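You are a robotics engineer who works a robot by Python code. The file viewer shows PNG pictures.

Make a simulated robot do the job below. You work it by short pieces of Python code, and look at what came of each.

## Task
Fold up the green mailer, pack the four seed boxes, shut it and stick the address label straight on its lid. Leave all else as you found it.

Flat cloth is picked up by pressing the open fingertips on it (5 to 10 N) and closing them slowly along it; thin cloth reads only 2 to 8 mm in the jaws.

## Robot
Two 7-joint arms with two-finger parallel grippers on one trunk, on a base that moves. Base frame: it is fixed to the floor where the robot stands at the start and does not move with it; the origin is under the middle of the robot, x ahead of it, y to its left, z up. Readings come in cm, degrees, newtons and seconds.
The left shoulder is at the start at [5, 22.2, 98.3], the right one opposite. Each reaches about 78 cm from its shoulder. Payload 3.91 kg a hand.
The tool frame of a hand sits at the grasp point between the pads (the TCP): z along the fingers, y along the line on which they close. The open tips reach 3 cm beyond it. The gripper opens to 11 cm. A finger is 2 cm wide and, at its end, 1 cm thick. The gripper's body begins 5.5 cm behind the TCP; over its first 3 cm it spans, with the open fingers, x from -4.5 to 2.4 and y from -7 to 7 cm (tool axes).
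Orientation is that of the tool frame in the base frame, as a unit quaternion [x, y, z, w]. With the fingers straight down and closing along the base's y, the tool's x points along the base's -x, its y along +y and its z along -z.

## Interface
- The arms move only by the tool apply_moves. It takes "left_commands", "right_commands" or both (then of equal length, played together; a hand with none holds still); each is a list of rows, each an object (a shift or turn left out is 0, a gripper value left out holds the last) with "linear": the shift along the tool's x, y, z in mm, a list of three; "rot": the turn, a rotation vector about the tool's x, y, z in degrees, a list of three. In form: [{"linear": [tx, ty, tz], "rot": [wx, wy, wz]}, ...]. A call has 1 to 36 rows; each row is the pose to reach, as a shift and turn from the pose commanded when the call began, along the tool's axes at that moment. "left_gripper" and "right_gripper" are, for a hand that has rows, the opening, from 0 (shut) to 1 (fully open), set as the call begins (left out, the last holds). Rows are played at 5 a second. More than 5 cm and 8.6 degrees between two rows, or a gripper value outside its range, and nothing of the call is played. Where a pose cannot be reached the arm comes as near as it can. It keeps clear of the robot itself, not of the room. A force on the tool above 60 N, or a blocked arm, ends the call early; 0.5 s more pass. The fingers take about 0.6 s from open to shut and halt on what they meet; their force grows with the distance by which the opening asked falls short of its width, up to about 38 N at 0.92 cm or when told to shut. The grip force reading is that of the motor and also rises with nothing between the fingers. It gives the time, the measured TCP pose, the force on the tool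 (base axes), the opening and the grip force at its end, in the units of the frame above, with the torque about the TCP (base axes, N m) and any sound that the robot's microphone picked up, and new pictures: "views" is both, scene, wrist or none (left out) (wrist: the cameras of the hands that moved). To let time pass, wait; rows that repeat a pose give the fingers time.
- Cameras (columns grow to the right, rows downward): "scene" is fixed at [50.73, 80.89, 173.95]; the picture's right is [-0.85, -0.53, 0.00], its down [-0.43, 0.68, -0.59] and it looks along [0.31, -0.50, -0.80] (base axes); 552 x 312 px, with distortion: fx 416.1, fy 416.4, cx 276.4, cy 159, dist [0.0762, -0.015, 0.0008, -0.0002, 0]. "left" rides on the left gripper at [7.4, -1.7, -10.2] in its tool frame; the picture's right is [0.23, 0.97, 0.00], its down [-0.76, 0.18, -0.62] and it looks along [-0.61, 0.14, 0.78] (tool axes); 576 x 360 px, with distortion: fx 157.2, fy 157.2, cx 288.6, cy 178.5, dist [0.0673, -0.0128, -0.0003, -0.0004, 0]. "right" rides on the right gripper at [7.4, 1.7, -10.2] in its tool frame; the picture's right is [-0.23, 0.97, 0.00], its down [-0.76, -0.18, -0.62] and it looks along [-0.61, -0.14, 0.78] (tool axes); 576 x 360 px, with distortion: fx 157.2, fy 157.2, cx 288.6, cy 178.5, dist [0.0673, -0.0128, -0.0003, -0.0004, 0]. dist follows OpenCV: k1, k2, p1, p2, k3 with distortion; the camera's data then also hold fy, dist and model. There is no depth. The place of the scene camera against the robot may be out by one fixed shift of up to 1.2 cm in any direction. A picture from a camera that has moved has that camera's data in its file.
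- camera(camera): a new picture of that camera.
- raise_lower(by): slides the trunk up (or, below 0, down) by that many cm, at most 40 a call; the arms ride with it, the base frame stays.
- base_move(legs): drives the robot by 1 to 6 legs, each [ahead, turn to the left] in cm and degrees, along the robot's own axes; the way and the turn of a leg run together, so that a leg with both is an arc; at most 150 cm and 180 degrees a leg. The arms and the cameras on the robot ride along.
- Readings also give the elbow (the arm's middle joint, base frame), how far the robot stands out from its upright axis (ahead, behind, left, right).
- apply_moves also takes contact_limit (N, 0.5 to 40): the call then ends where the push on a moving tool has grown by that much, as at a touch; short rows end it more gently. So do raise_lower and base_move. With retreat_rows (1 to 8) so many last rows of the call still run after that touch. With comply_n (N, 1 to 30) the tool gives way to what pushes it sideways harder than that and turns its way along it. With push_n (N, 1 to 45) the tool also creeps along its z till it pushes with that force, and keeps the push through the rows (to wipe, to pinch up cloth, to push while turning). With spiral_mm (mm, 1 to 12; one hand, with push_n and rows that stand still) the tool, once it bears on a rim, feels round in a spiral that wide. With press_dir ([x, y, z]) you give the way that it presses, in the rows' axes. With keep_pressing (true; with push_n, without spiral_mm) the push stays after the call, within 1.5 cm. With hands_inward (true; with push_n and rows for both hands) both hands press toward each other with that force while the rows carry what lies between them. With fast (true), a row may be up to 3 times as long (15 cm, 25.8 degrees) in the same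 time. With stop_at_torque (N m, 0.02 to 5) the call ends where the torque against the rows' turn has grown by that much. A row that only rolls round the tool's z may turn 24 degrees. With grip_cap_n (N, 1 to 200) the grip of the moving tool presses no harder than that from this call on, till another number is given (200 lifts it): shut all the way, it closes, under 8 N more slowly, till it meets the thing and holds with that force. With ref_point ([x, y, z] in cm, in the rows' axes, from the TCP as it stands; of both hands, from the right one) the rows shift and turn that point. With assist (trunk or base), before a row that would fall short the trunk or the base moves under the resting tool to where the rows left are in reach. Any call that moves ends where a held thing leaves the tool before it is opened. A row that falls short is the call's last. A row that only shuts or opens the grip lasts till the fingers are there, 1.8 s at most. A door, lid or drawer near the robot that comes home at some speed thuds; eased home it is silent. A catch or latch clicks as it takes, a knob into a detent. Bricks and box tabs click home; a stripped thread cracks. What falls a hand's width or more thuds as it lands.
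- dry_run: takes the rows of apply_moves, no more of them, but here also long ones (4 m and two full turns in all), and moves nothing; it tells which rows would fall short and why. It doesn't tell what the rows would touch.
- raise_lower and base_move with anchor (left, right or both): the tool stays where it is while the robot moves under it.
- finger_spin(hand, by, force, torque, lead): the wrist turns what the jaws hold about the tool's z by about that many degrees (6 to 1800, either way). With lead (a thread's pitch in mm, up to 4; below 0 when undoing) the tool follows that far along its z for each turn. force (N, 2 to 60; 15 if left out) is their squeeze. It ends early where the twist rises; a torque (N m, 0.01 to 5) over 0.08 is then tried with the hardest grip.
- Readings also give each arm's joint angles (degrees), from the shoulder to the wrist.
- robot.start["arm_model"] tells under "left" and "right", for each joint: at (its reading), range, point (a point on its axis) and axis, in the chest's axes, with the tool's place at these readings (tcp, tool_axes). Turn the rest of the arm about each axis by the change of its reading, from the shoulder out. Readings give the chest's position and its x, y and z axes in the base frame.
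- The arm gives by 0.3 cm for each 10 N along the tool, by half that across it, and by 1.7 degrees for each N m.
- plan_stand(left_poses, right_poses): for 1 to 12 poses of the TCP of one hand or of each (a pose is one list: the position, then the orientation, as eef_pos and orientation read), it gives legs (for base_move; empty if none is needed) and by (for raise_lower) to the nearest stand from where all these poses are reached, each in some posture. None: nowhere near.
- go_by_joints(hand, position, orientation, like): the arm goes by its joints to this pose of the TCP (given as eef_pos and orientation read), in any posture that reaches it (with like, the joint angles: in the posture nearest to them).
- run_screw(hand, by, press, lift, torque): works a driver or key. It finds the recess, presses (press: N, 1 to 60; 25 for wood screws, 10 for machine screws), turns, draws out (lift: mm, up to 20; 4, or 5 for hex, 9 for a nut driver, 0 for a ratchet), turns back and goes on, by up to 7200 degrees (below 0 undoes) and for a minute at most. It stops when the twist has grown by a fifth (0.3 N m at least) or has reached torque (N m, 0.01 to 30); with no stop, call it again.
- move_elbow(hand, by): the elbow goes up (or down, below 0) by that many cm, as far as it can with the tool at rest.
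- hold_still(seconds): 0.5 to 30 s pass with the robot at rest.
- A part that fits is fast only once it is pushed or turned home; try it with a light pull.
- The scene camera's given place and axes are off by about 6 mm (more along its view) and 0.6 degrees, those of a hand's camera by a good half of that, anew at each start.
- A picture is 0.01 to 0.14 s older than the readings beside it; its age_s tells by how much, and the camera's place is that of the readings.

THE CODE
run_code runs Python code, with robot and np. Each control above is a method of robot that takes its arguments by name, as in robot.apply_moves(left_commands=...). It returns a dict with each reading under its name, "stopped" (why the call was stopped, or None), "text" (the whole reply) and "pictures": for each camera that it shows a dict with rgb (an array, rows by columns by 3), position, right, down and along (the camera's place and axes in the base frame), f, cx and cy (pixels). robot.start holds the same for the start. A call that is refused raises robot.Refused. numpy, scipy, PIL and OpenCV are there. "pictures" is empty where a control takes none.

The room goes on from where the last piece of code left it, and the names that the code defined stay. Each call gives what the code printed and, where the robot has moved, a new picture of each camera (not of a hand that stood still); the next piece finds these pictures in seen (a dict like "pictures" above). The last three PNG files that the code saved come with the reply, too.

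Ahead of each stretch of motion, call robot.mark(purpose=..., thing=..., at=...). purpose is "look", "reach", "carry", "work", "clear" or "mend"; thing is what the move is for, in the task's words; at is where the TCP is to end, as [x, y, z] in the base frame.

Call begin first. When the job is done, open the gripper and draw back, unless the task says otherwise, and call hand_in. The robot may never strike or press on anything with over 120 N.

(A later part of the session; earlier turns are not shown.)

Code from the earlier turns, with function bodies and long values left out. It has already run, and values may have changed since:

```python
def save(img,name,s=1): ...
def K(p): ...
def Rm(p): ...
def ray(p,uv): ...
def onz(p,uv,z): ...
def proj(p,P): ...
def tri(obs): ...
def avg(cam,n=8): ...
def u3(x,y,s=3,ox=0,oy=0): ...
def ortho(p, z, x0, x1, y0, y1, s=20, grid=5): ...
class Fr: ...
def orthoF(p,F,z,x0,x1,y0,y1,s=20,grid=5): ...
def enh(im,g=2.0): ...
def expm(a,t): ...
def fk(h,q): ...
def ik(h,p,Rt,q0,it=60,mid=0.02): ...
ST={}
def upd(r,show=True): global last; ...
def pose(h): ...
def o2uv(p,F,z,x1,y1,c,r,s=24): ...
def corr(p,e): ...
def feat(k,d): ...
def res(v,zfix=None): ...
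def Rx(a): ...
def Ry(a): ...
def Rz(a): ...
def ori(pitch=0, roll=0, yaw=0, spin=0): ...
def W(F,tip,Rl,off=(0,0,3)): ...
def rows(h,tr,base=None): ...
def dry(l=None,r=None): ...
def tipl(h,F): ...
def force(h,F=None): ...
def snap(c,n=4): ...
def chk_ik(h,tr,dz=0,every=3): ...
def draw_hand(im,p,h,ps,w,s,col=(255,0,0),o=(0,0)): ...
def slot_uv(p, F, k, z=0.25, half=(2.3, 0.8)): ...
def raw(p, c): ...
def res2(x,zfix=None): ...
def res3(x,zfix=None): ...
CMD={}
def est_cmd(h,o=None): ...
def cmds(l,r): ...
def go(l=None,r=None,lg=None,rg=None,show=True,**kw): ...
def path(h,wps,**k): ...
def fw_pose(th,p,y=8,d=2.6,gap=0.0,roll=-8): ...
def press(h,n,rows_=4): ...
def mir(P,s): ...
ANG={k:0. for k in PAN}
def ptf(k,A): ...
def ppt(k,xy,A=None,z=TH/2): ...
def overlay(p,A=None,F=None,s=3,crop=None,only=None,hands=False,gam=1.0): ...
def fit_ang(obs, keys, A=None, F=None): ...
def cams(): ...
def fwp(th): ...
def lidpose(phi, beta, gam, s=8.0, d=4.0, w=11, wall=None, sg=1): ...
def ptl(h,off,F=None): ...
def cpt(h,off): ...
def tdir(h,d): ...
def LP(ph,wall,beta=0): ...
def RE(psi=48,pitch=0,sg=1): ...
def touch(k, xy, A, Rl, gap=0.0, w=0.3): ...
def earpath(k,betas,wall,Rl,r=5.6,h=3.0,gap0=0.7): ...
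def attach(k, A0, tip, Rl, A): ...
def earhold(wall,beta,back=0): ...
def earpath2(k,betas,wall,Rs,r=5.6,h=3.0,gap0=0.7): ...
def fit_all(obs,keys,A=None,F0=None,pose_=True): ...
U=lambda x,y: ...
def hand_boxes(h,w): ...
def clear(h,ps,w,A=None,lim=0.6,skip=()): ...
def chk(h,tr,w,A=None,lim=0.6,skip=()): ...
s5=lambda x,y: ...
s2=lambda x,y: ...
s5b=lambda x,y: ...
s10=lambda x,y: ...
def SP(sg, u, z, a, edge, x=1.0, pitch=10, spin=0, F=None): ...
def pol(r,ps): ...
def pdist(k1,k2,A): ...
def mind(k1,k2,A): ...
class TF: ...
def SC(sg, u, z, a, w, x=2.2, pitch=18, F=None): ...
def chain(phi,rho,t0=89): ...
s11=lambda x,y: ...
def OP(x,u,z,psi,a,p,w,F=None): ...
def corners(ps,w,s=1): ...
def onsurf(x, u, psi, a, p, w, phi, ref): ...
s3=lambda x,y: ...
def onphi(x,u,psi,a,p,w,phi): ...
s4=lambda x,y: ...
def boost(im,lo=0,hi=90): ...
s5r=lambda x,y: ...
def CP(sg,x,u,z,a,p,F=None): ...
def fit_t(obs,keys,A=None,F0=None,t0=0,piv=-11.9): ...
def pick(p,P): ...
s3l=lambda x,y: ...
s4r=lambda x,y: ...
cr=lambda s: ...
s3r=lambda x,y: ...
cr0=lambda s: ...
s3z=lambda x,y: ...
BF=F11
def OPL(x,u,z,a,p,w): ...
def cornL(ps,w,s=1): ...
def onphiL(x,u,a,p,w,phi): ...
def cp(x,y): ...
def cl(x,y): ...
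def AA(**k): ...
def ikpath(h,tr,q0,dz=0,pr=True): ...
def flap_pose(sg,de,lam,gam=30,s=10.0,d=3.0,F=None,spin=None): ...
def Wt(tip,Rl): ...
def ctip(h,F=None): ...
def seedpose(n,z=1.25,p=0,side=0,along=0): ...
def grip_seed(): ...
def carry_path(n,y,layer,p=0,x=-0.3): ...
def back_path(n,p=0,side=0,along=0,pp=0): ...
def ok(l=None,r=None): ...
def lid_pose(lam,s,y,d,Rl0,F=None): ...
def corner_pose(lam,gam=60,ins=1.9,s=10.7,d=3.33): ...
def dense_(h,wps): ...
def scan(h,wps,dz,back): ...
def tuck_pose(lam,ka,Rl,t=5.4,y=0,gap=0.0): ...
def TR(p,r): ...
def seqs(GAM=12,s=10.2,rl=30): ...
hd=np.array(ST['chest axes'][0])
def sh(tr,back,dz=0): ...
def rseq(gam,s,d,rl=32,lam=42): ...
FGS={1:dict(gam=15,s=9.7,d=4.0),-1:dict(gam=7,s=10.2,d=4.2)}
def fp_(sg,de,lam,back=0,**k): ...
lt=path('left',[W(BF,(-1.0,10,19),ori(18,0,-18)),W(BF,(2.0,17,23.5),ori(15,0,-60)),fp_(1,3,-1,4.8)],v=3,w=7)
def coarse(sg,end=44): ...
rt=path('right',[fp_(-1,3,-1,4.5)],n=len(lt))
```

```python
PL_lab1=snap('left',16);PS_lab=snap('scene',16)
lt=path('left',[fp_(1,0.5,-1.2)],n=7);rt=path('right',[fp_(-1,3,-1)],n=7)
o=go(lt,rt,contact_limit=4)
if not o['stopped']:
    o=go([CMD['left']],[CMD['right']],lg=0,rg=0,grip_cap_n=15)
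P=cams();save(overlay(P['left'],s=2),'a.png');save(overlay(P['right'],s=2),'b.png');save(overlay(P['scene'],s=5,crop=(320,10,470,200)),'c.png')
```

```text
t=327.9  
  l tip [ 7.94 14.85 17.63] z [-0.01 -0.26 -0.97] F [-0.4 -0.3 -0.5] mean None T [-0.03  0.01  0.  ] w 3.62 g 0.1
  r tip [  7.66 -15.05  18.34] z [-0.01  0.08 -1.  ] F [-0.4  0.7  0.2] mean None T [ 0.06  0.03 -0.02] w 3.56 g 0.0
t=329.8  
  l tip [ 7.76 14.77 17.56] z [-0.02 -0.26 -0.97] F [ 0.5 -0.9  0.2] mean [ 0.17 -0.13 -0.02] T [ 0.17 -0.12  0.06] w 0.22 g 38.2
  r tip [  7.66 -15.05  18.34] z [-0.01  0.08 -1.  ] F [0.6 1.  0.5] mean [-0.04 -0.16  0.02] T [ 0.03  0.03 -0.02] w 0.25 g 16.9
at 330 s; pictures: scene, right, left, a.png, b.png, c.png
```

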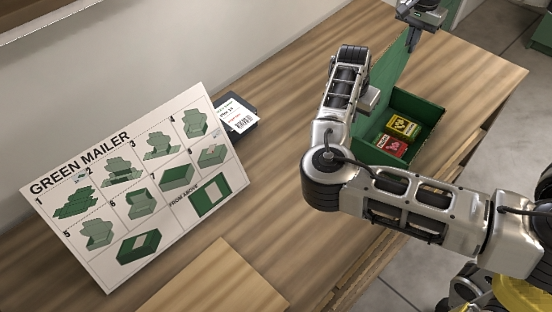

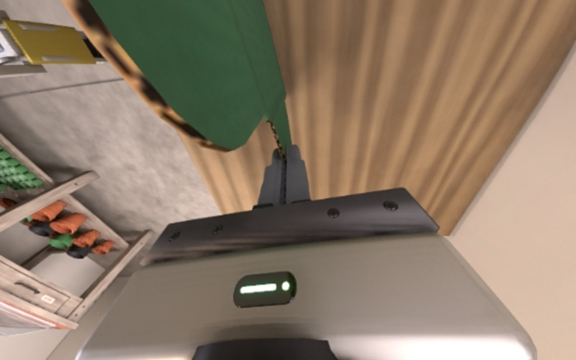

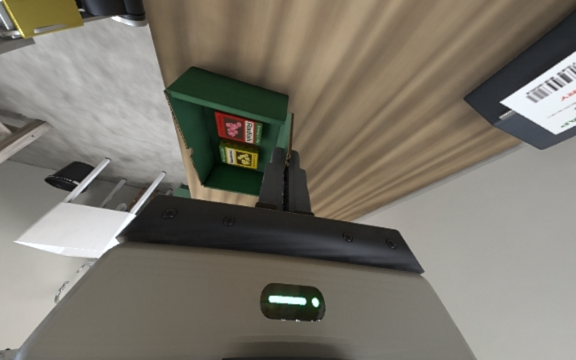

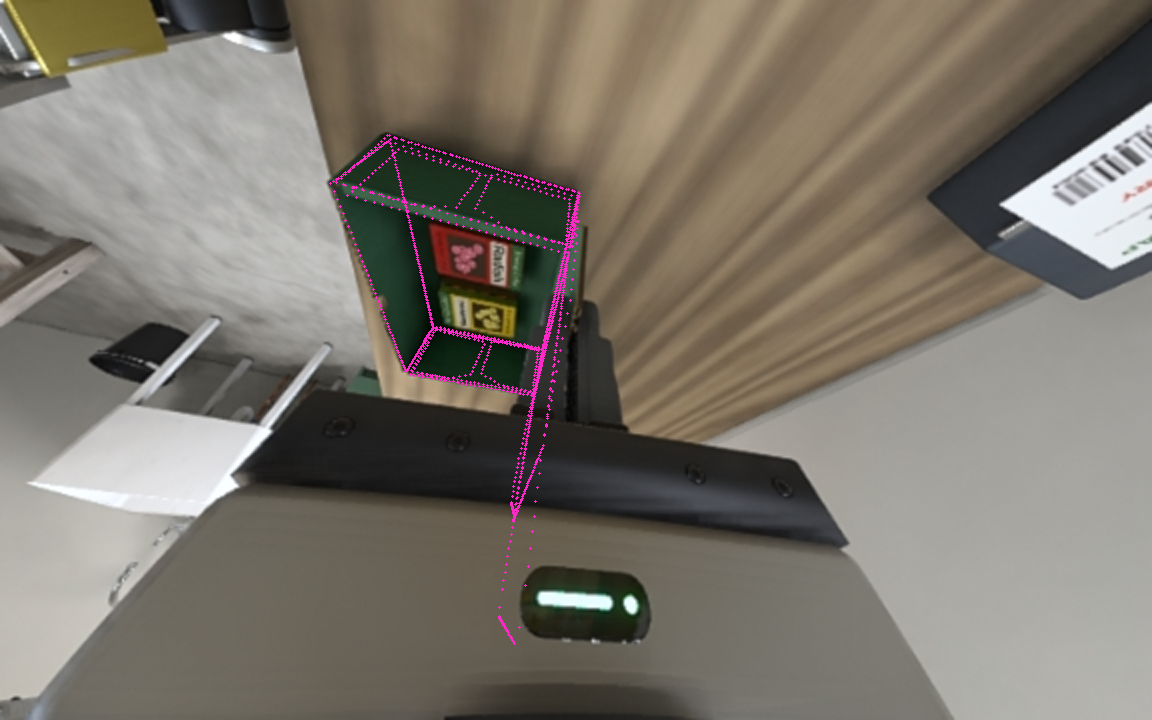

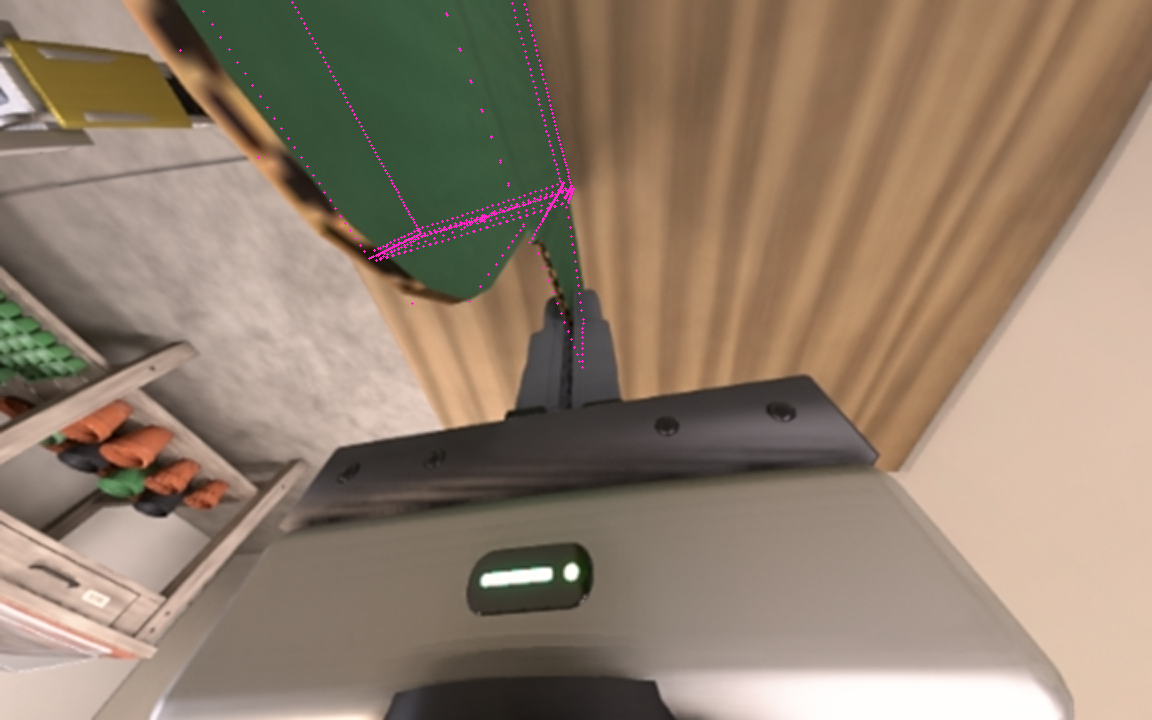

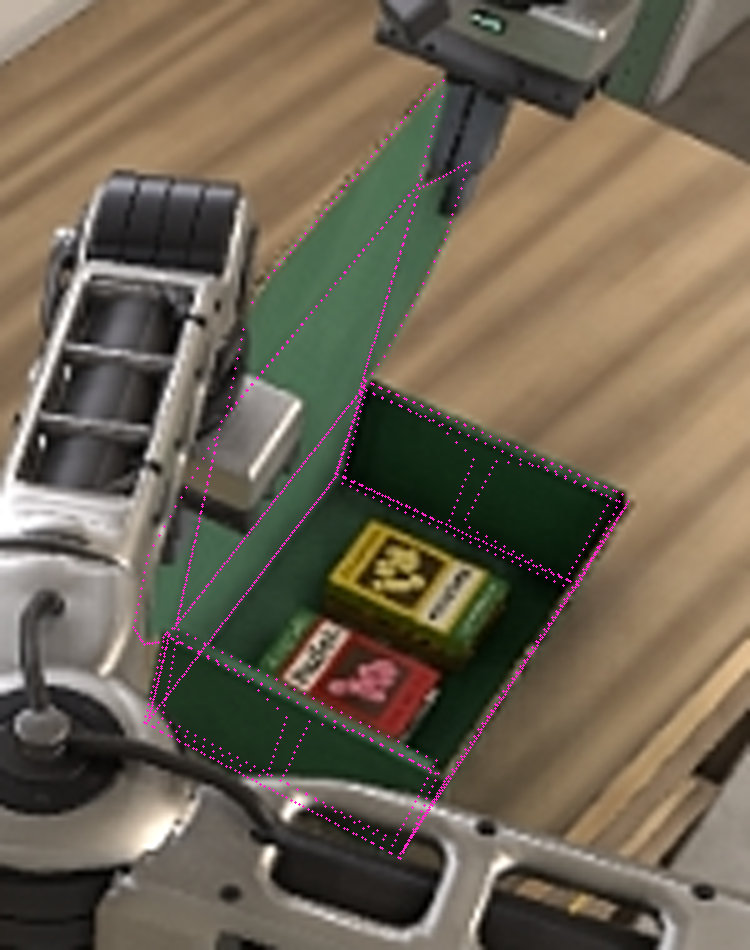

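```python
n=15;u_=np.arange(1,n+1)/n;u_=0.7*u_+0.3*u_*u_*(3-2*u_)
lt=[fp_(1,0.5+97.5*a,-1.2+2.2*a) for a in u_];rt=[fp_(-1,3+95*a,-1+2*a) for a in u_]
if ok(lt,rt):
    robot.mark(purpose='work',thing='mailer dust flaps',at=lt[-1][0].round(1).tolist())
    o=go(lt,rt,contact_limit=16,grip_cap_n=15)
    if not o['stopped']: ANG.update(Dl=98,Dr=98,L=1)
P=cams();save(overlay(P['left'],s=2),'a.png');save(overlay(P['right'],s=2),'b.png');save(overlay(P['scene'],s=5,crop=(320,10,470,200)),'c.png')
```

```text
t=333.8  
  l tip [ 3.56 10.13 17.46] z [ 0.28  0.04 -0.96] F [1.1 1.4 0.6] mean None T [-0.08 -0.06 -0.06] w 0.26 g 17.0
  r tip [  3.38 -10.11  18.07] z [ 0.11 -0.01 -0.99] F [0.3 0.3 0.6] mean None T [0.06 0.11 0.07] w 0.25 g 17.5
at 334 s; pictures: scene, right, left, a.png, b.png, c.png
```

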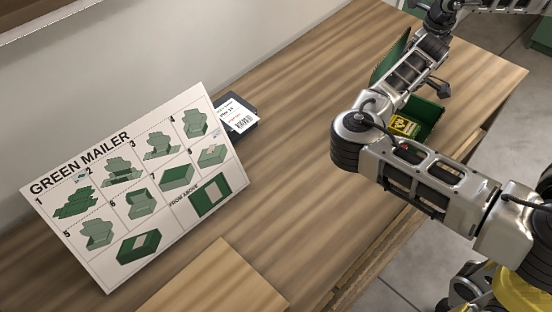

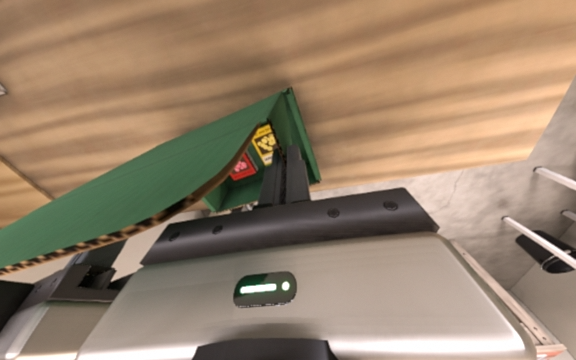

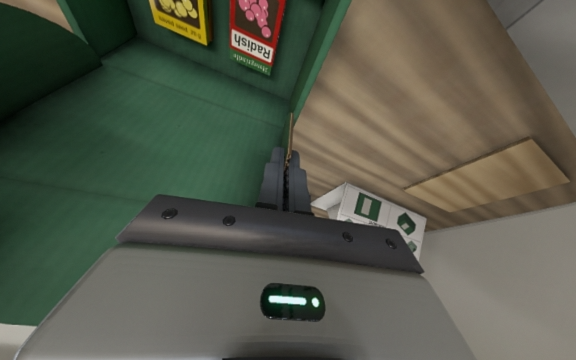

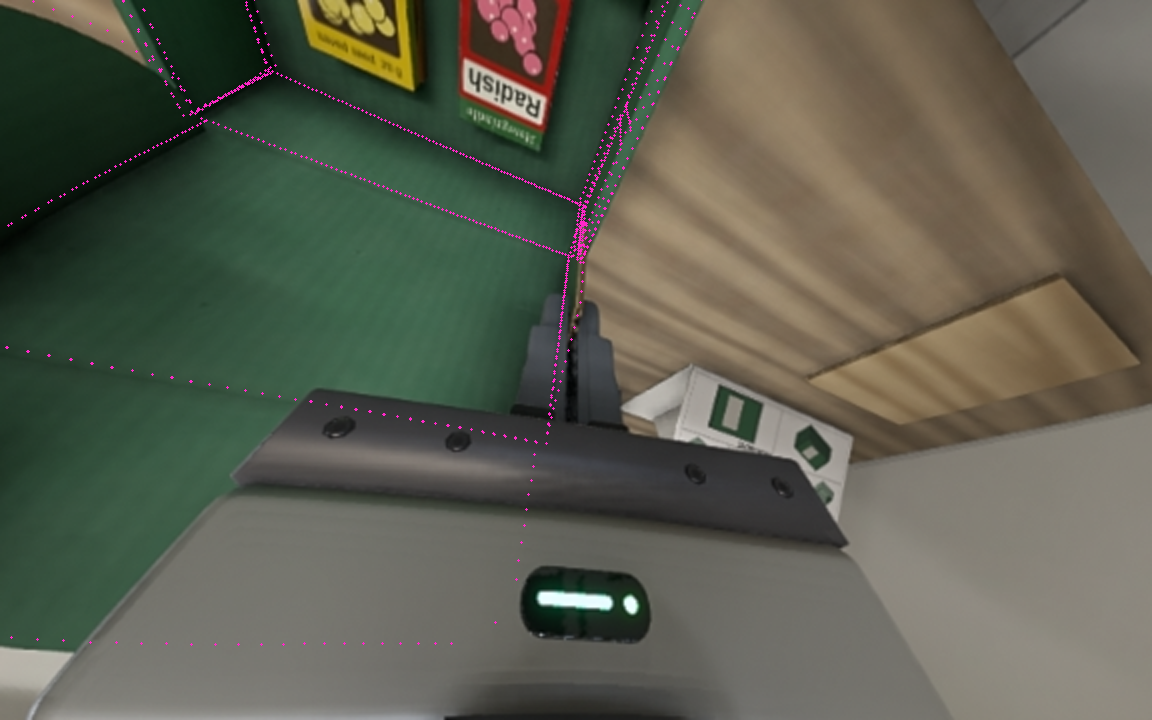

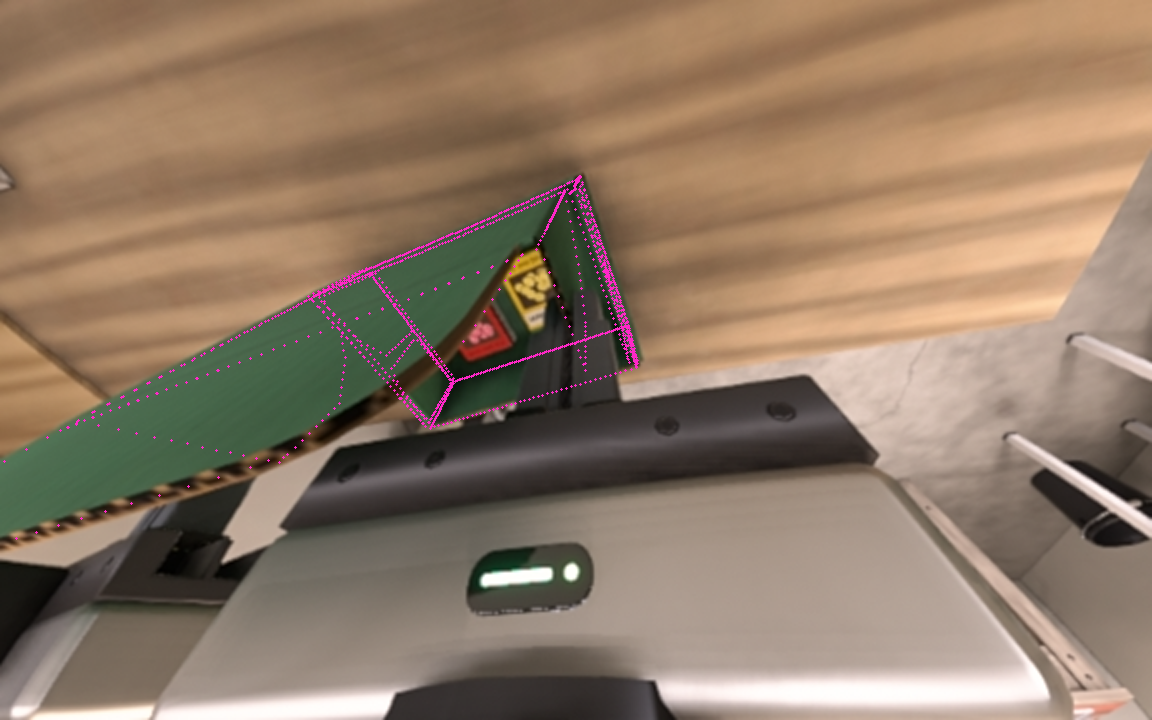

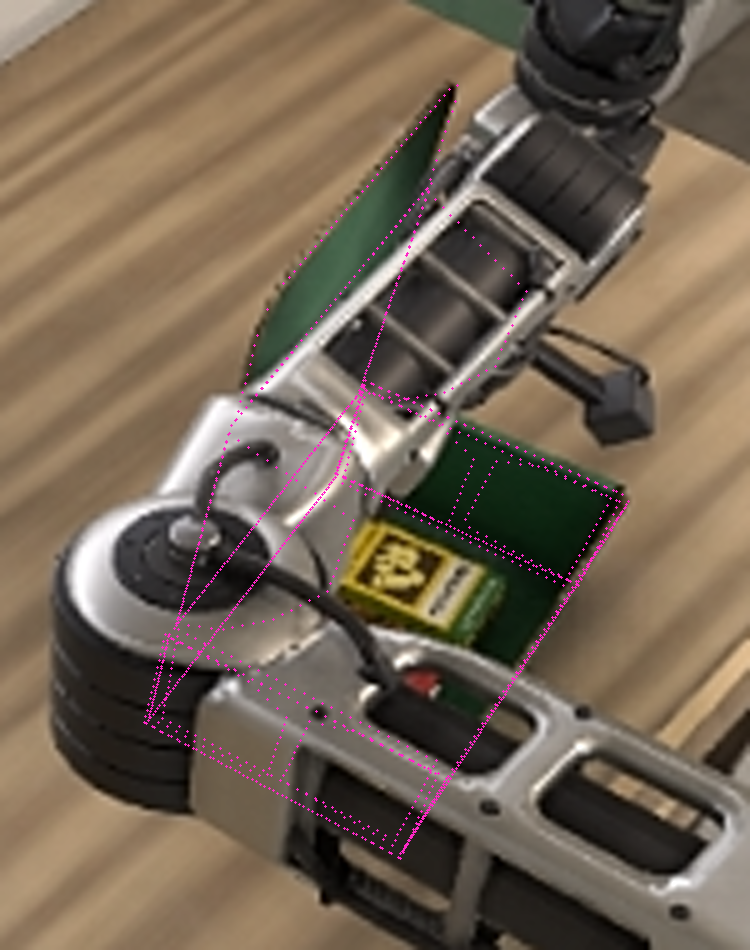

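```python
n=11;u_=np.arange(1,n+1)/n;u_=0.7*u_+0.3*u_*u_*(3-2*u_)
lam=1+40*u_;de=np.interp(lam,[0,24,36,41],[98,98,94,93])
lt=[fp_(1,a,b) for a,b in zip(de,lam)];rt=[fp_(-1,a,b) for a,b in zip(de,lam)]
if ok(lt,rt):
    robot.mark(purpose='work',thing='mailer lid',at=lt[-1][0].round(1).tolist())
    o=go(lt,rt,contact_limit=14)
    if not o['stopped']: ANG.update(Dl=93,Dr=93,L=41)
P=cams();save(overlay(P['left'],s=2),'a.png');save(overlay(P['right'],s=2),'b.png');save(overlay(P['scene'],s=5,crop=(320,10,470,200)),'c.png')
```

```text
t=338.2  
  l tip [-1.83 10.54 12.63] z [ 0.83  0.02 -0.56] F [0.7 0.9 2.9] mean None T [0.09 0.05 0.04] w 0.26 g 17.0
  r tip [ -2.31 -10.38  12.81] z [ 0.72 -0.   -0.69] F [-1.3 -1.1  0.4] mean None T [ 0.12 -0.12  0.13] w 0.23 g 15.9
at 338 s; pictures: scene, right, left, a.png, b.png, c.png
```

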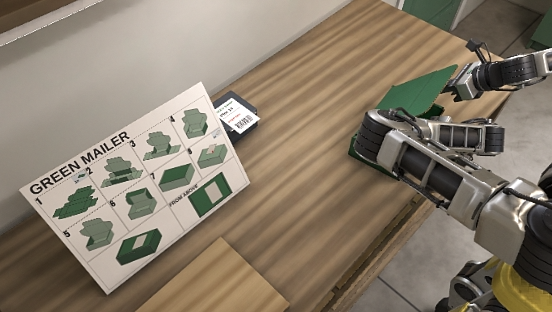

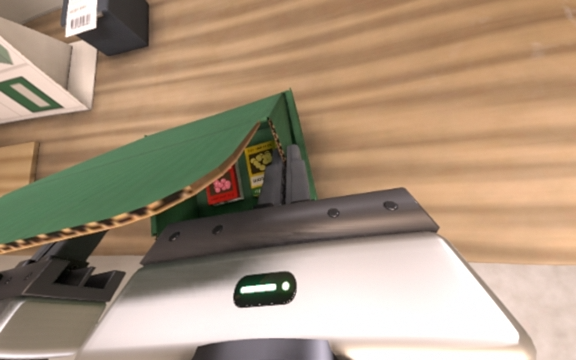

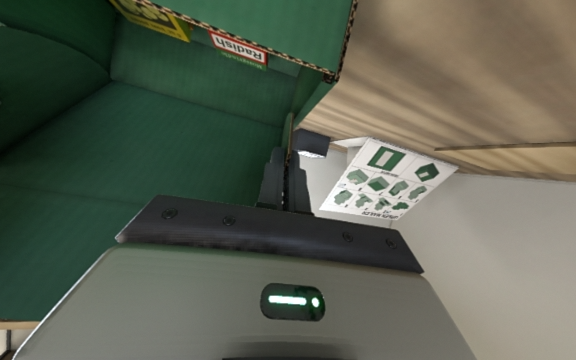

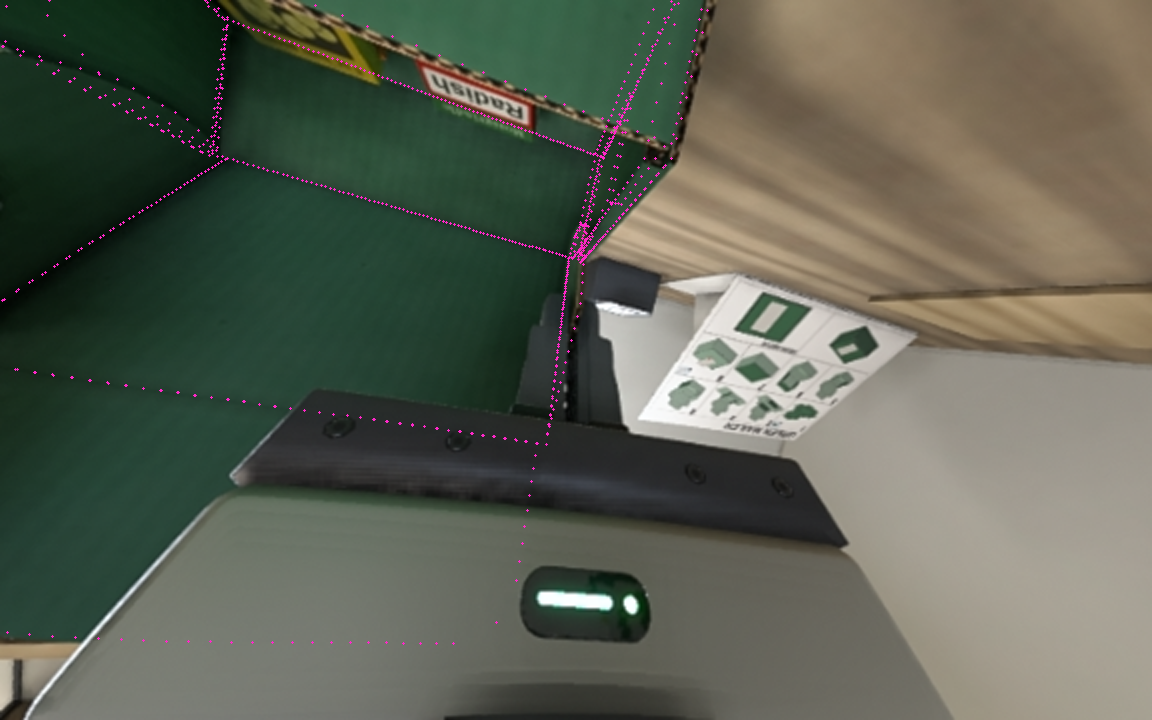

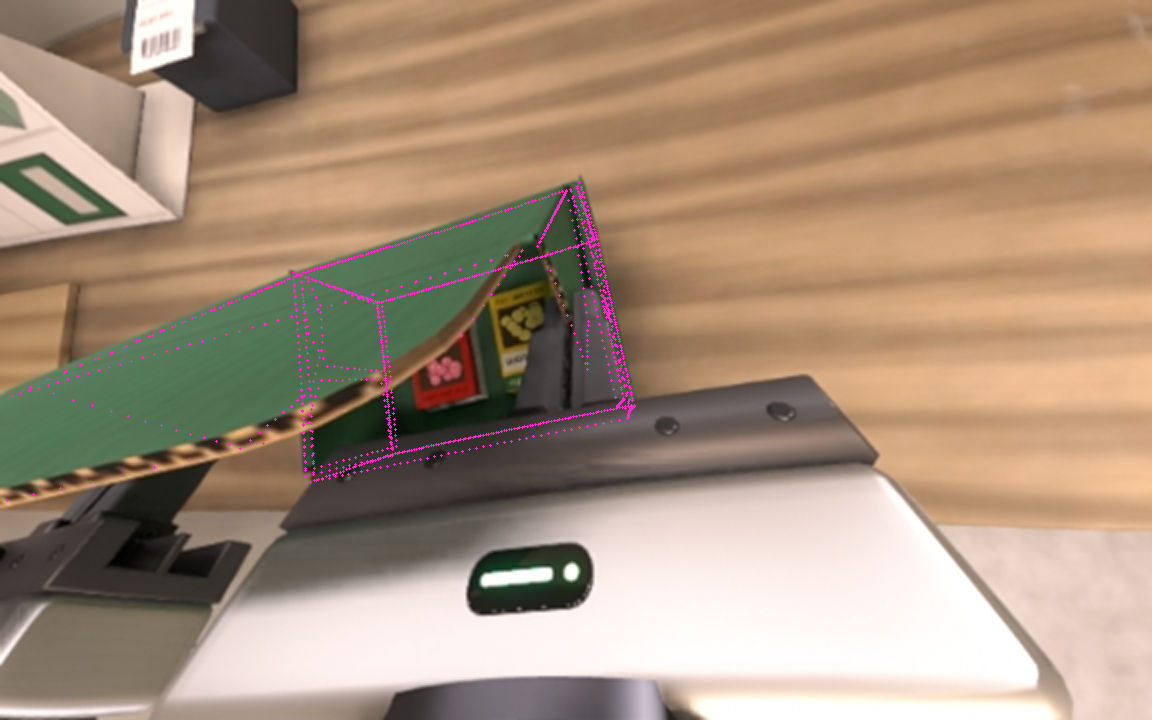

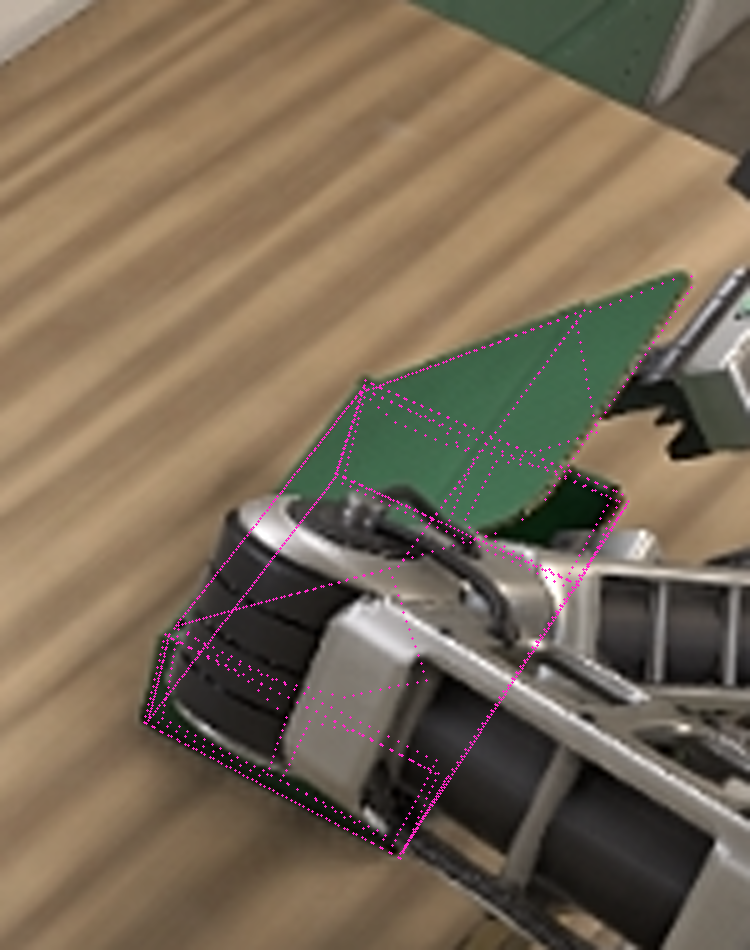

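```python
LAM=41
def lp(s,y,d,gam,yaw): return lid_pose(LAM,s,y,d,ori(gam,0,yaw))
cg=corner_pose(LAM,gam=60,ins=2.0,s=10.7)
wps=[lp(10.6,11.2,3.9,22,-14),lp(11.2,11.8,3.6,38,-42),lp(11.0,11.2,3.4,54,-72),lp(10.4,10.2,3.33,60,-88),cg]
lt=path('left',wps,v=2.5,w=7);print(len(lt))
chk('left',lt,9.4,lim=0.9)
print('shut',clear('left',cg,6.9,lim=1.2,skip=('L','Dl')))
for ka in(40,80,100,115,130): print(ka,clear('left',cg,6.9,AA(K=ka),lim=1.2,skip=('L','Dl')))
dry(lt);
```

```text
19
 row 18 [-1.2  9.  12.9] ['Sl/fin 0.8', 'Il/fin 0.9']
shut []
40 []
80 []
100 []
115 ['K/fin 1.1']
130 []
dry: every row is in reach
at 338 s; pictures: scene
```

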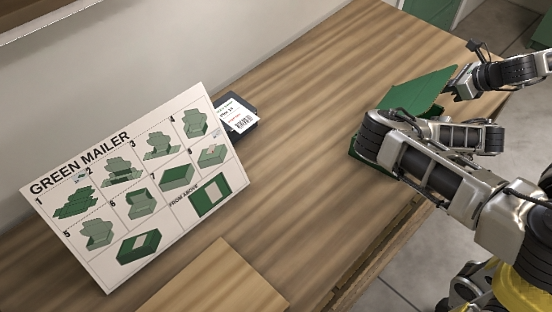

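```python
robot.mark(purpose='reach',thing='mailer lid',at=cg[0].round(1).tolist())
o=go([CMD['left']],lg=9.4)
lt=path('left',wps,v=2.5,w=7)
o=go(lt,contact_limit=4)
P=cams();save(overlay(P['left'],s=2),'a.png');save(overlay(P['right'],s=2),'b.png');save(overlay(P['scene'],s=5,crop=(320,10,470,200)),'c.png')
```

```text
t=339.9  
  l tip [-1.86 10.51 12.66] z [ 0.83  0.01 -0.56] F [-0.2 -0.3 -0.3] mean [ 0.13 -0.11  0.43] T [-0.01 -0.01  0.02] w 9.39 g 0.0
  r tip [ -2.46 -10.55  12.93] z [ 0.72 -0.   -0.7 ] F [ 0.3 -0.4  1. ] mean [-0.4   0.09  0.05] T [0.02 0.15 0.07] w 0.23 g 15.9
t=344.4  
  l tip [-1.18  9.1  12.69] z [ 0.33 -0.87 -0.37] F [-0.4  0.2 -0.1] mean None T [ 0.02  0.   -0.02] w 9.39 g 0.0
  r tip [ -2.48 -10.53  12.92] z [ 0.72 -0.   -0.7 ] F [-0.3 -1.1 -0.1] mean None T [0.01 0.13 0.05] w 0.23 g 15.6
at 344 s; pictures: scene, left, a.png, b.png, c.png
```

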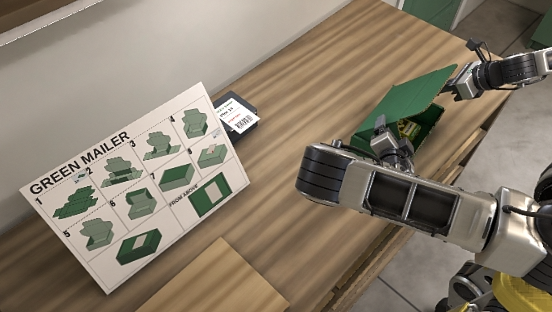

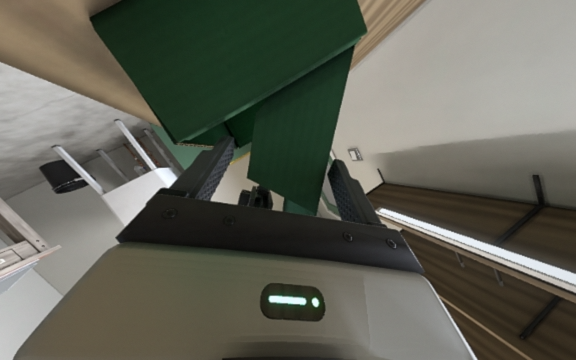

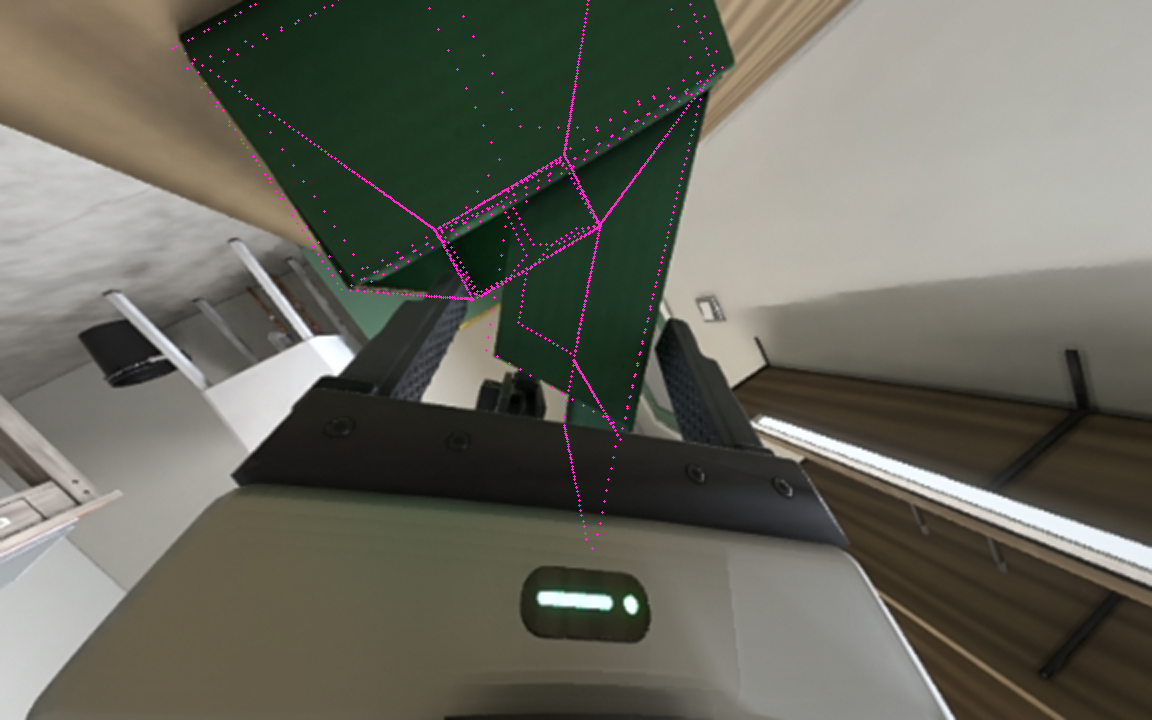

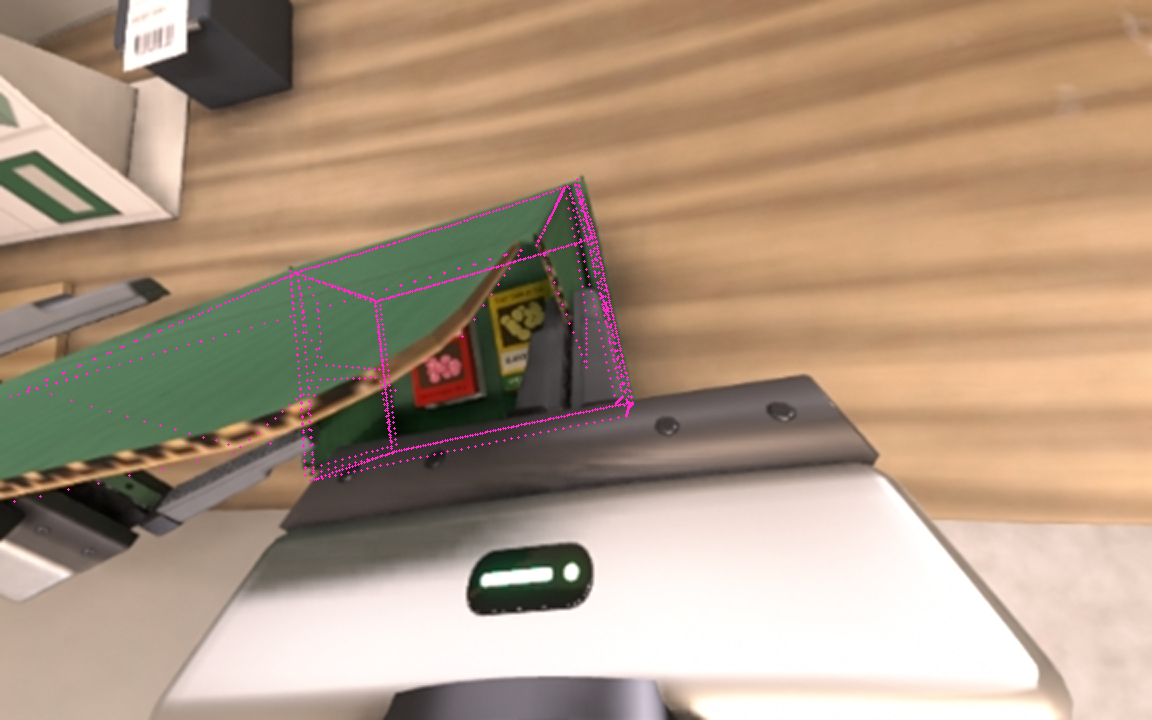

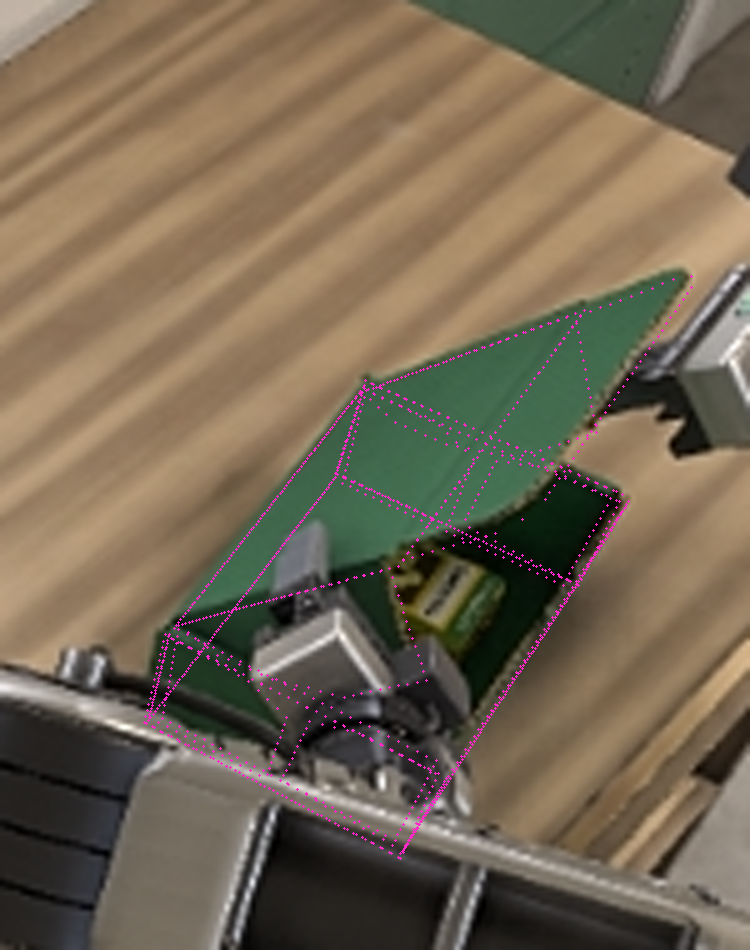

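```python
robot.mark(purpose='work',thing='mailer lid',at=CMD['left'][0].round(1).tolist())
o=go([CMD['left']],lg=0,grip_cap_n=22)
P=cams();save(overlay(P['left'],s=2),'a.png');save(overlay(P['right'],s=2),'b.png');save(overlay(P['scene'],s=5,crop=(320,10,470,200)),'c.png')
RL=32;YT=2.0
def rp(s,y,d,p,r): return W(BF,BF.l(lid_pose(LAM,s,y,d,ori())[0]+3*lid_pose(LAM,s,y,d,ori())[1][:,2]),TR(p,r))
rw=[fp_(-1,93,41,3.0),rp(15.2,-13.2,3.9,40,8),rp(16.5,-14.6,0.5,30,16),rp(18,-12,-2.8,18,25),rp(19.6,-4,-3.0,8,RL),tuck_pose(LAM,0,TR(5,RL),y=YT,gap=1.0)]
rt=path('right',rw,v=2.8,w=7);print(len(rt));chk('right',rt,2.0,lim=0.9)
def tuck_arc(k0,k1,n):
    u=np.arange(1,n+1)/n;u=0.7*u+0.3*u*u*(3-2*u);ks=k0+(k1-k0)*u
    return ks,[tuck_pose(LAM,k_,TR(np.interp(k_,[0,45,90,125],[5,15,28,38]),RL),y=YT) for k_ in ks]
ks,ra=tuck_arc(0,112,10);chk('right',ra,0,[AA(K=k_) for k_ in ks],lim=0.3)
dry(None,rt+ra);
```

```text
t=345.9  
  l tip [-1.11  9.07 12.94] z [ 0.33 -0.87 -0.37] F [0.7 0.8 2.8] mean [0.96 0.29 1.93] T [-0.17 -0.05  0.2 ] w 6.86 g 22.2
  r tip [ -2.52 -10.5   12.81] z [ 0.72 -0.   -0.7 ] F [-1.4 -0.6 -0.1] mean [-0.37 -0.44  0.45] T [0.01 0.05 0.06] w 0.23 g 16.5
14
 row 0 [ -3.7 -10.5  14. ] ['Dr/tip 0.8']
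 row 12 [-3.7  0.4 24.6] ['K/tip 0.8']
 row 13 [-4.1  2.  24.6] ['K/tip 0.6']
 row 0 [-5.6  2.  23.5] ['K/tip 0.1']
 row 1 [-6.3  2.  22.8] ['K/tip 0.0']
 row 2 [-7.   2.  21.8] ['K/tip 0.0']
 row 3 [-7.5  2.  20.6] ['K/tip 0.1']
 row 4 [-7.7  2.  19.3] ['K/tip 0.1']
 row 5 [-7.5  2.  17.9] ['K/tip 0.1']
 row 6 [-7.2  2.  16.9] ['K/tip 0.2']
 row 7 [-6.7  2.  16. ] ['K/tip 0.1']
 row 8 [-6.1  2.  15.2] ['K/tip 0.1']
 row 9 [-5.4  2.  14.7] ['K/tip 0.1']
dry: every row is in reach
at 346 s; pictures: scene, left, a.png, b.png, c.png
```

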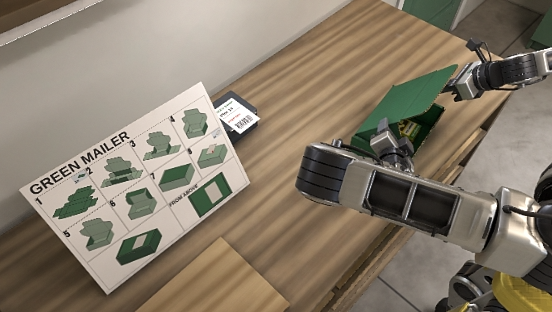

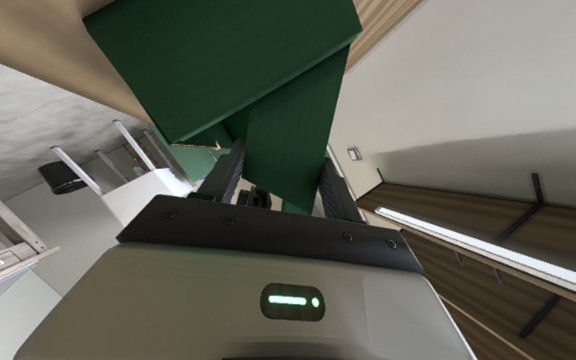

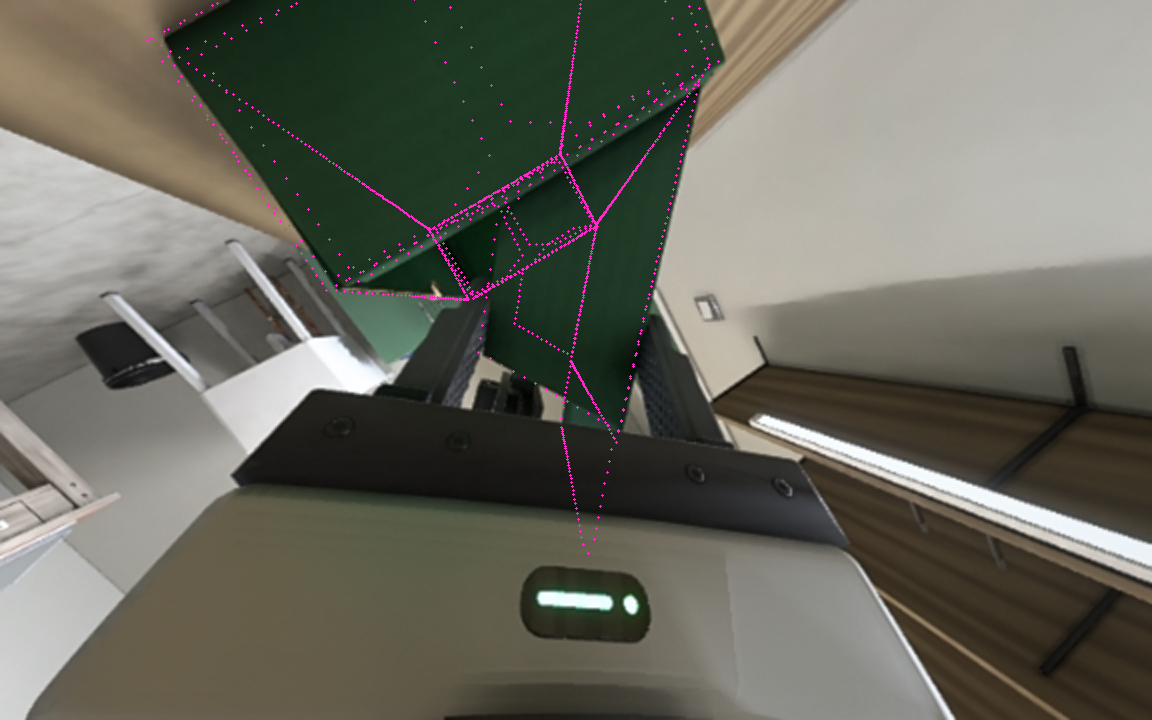

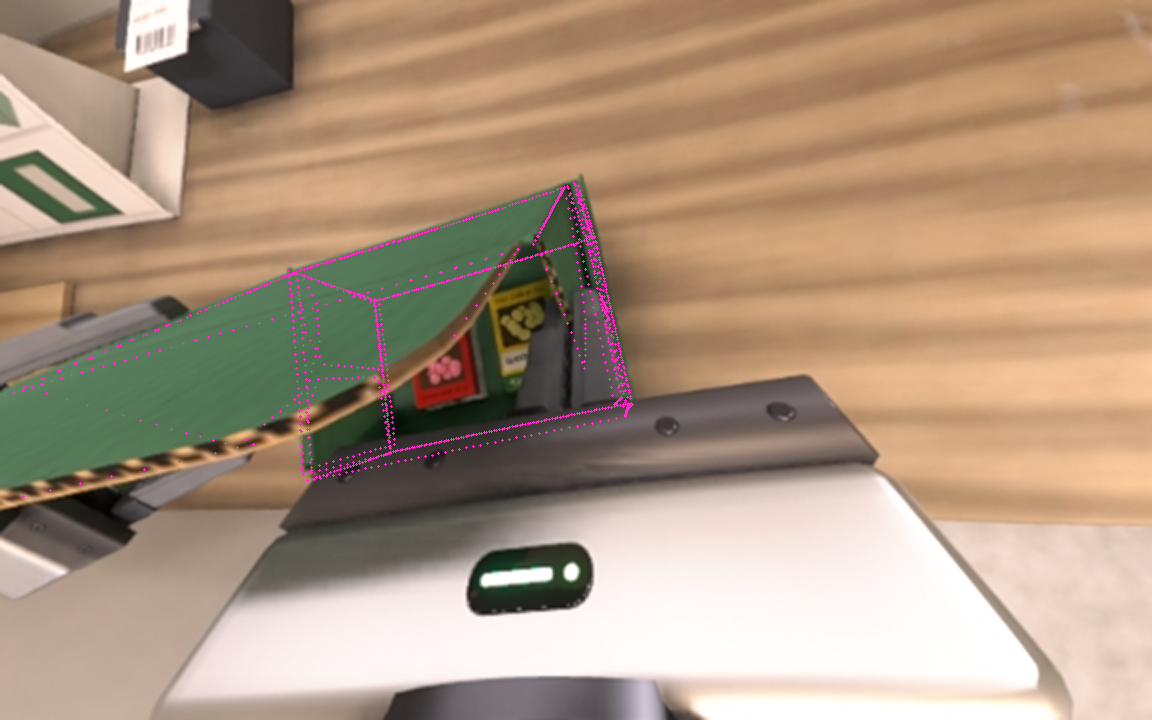

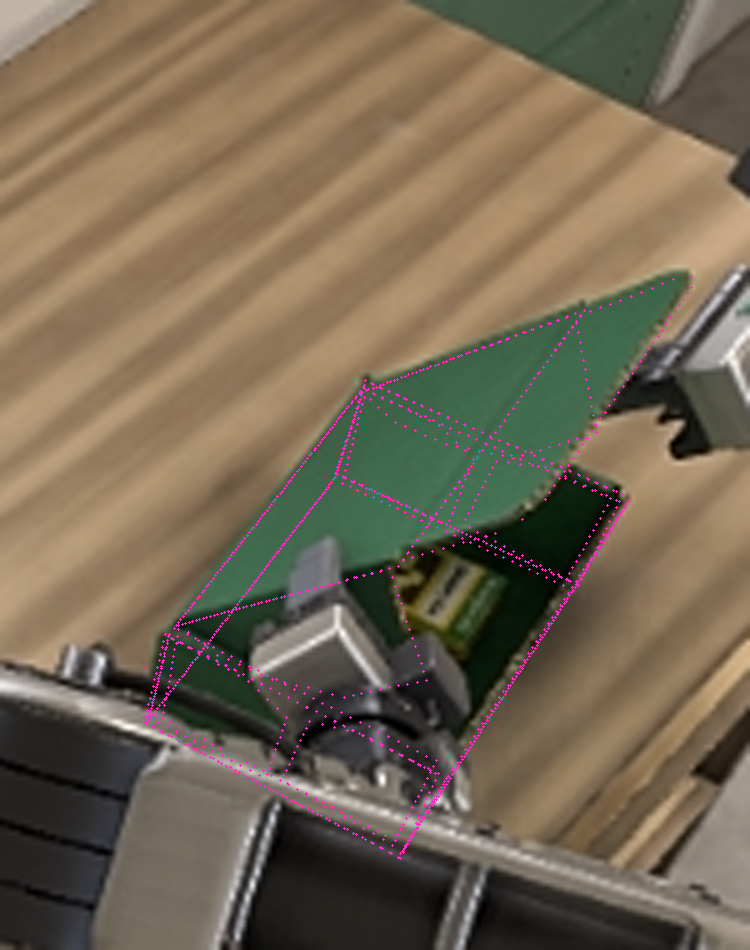

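```python
robot.mark(purpose='reach',thing='mailer tuck flap',at=rt[-1][0].round(1).tolist())
o=go(None,[CMD['right']],rg=2.0)
rt=path('right',rw,v=2.8,w=7)
o=go(None,rt)
P=cams();save(overlay(P['left'],s=2),'a.png');save(overlay(P['right'],s=2),'b.png');save(overlay(P['scene'],s=5,crop=(320,10,470,200)),'c.png')
```

```text
t=346.6  
  l tip [-1.14  9.07 12.93] z [ 0.33 -0.87 -0.37] F [0.9 0.4 3.3] mean [1.04 0.26 3.62] T [-0.18 -0.11  0.17] w 6.86 g 22.5
  r tip [ -2.36 -10.52  12.99] z [ 0.72 -0.01 -0.69] F [-0.3  1.  -1. ] mean [-0.6   0.01 -0.72] T [-0.01  0.04 -0.01] w 2.02 g 0.0
t=350.3  
  l tip [-1.14  9.1  12.87] z [ 0.33 -0.87 -0.37] F [1.2 0.8 3.2] mean None T [-0.18 -0.23  0.11] w 6.86 g 21.6
  r tip [-4.18  1.88 24.48] z [ 0.09  0.53 -0.84] F [0.8 0.7 0.3] mean None T [ 0.01  0.01 -0.01] w 2.02 g 0.1
at 350 s; pictures: scene, right, a.png, b.png, c.png
```

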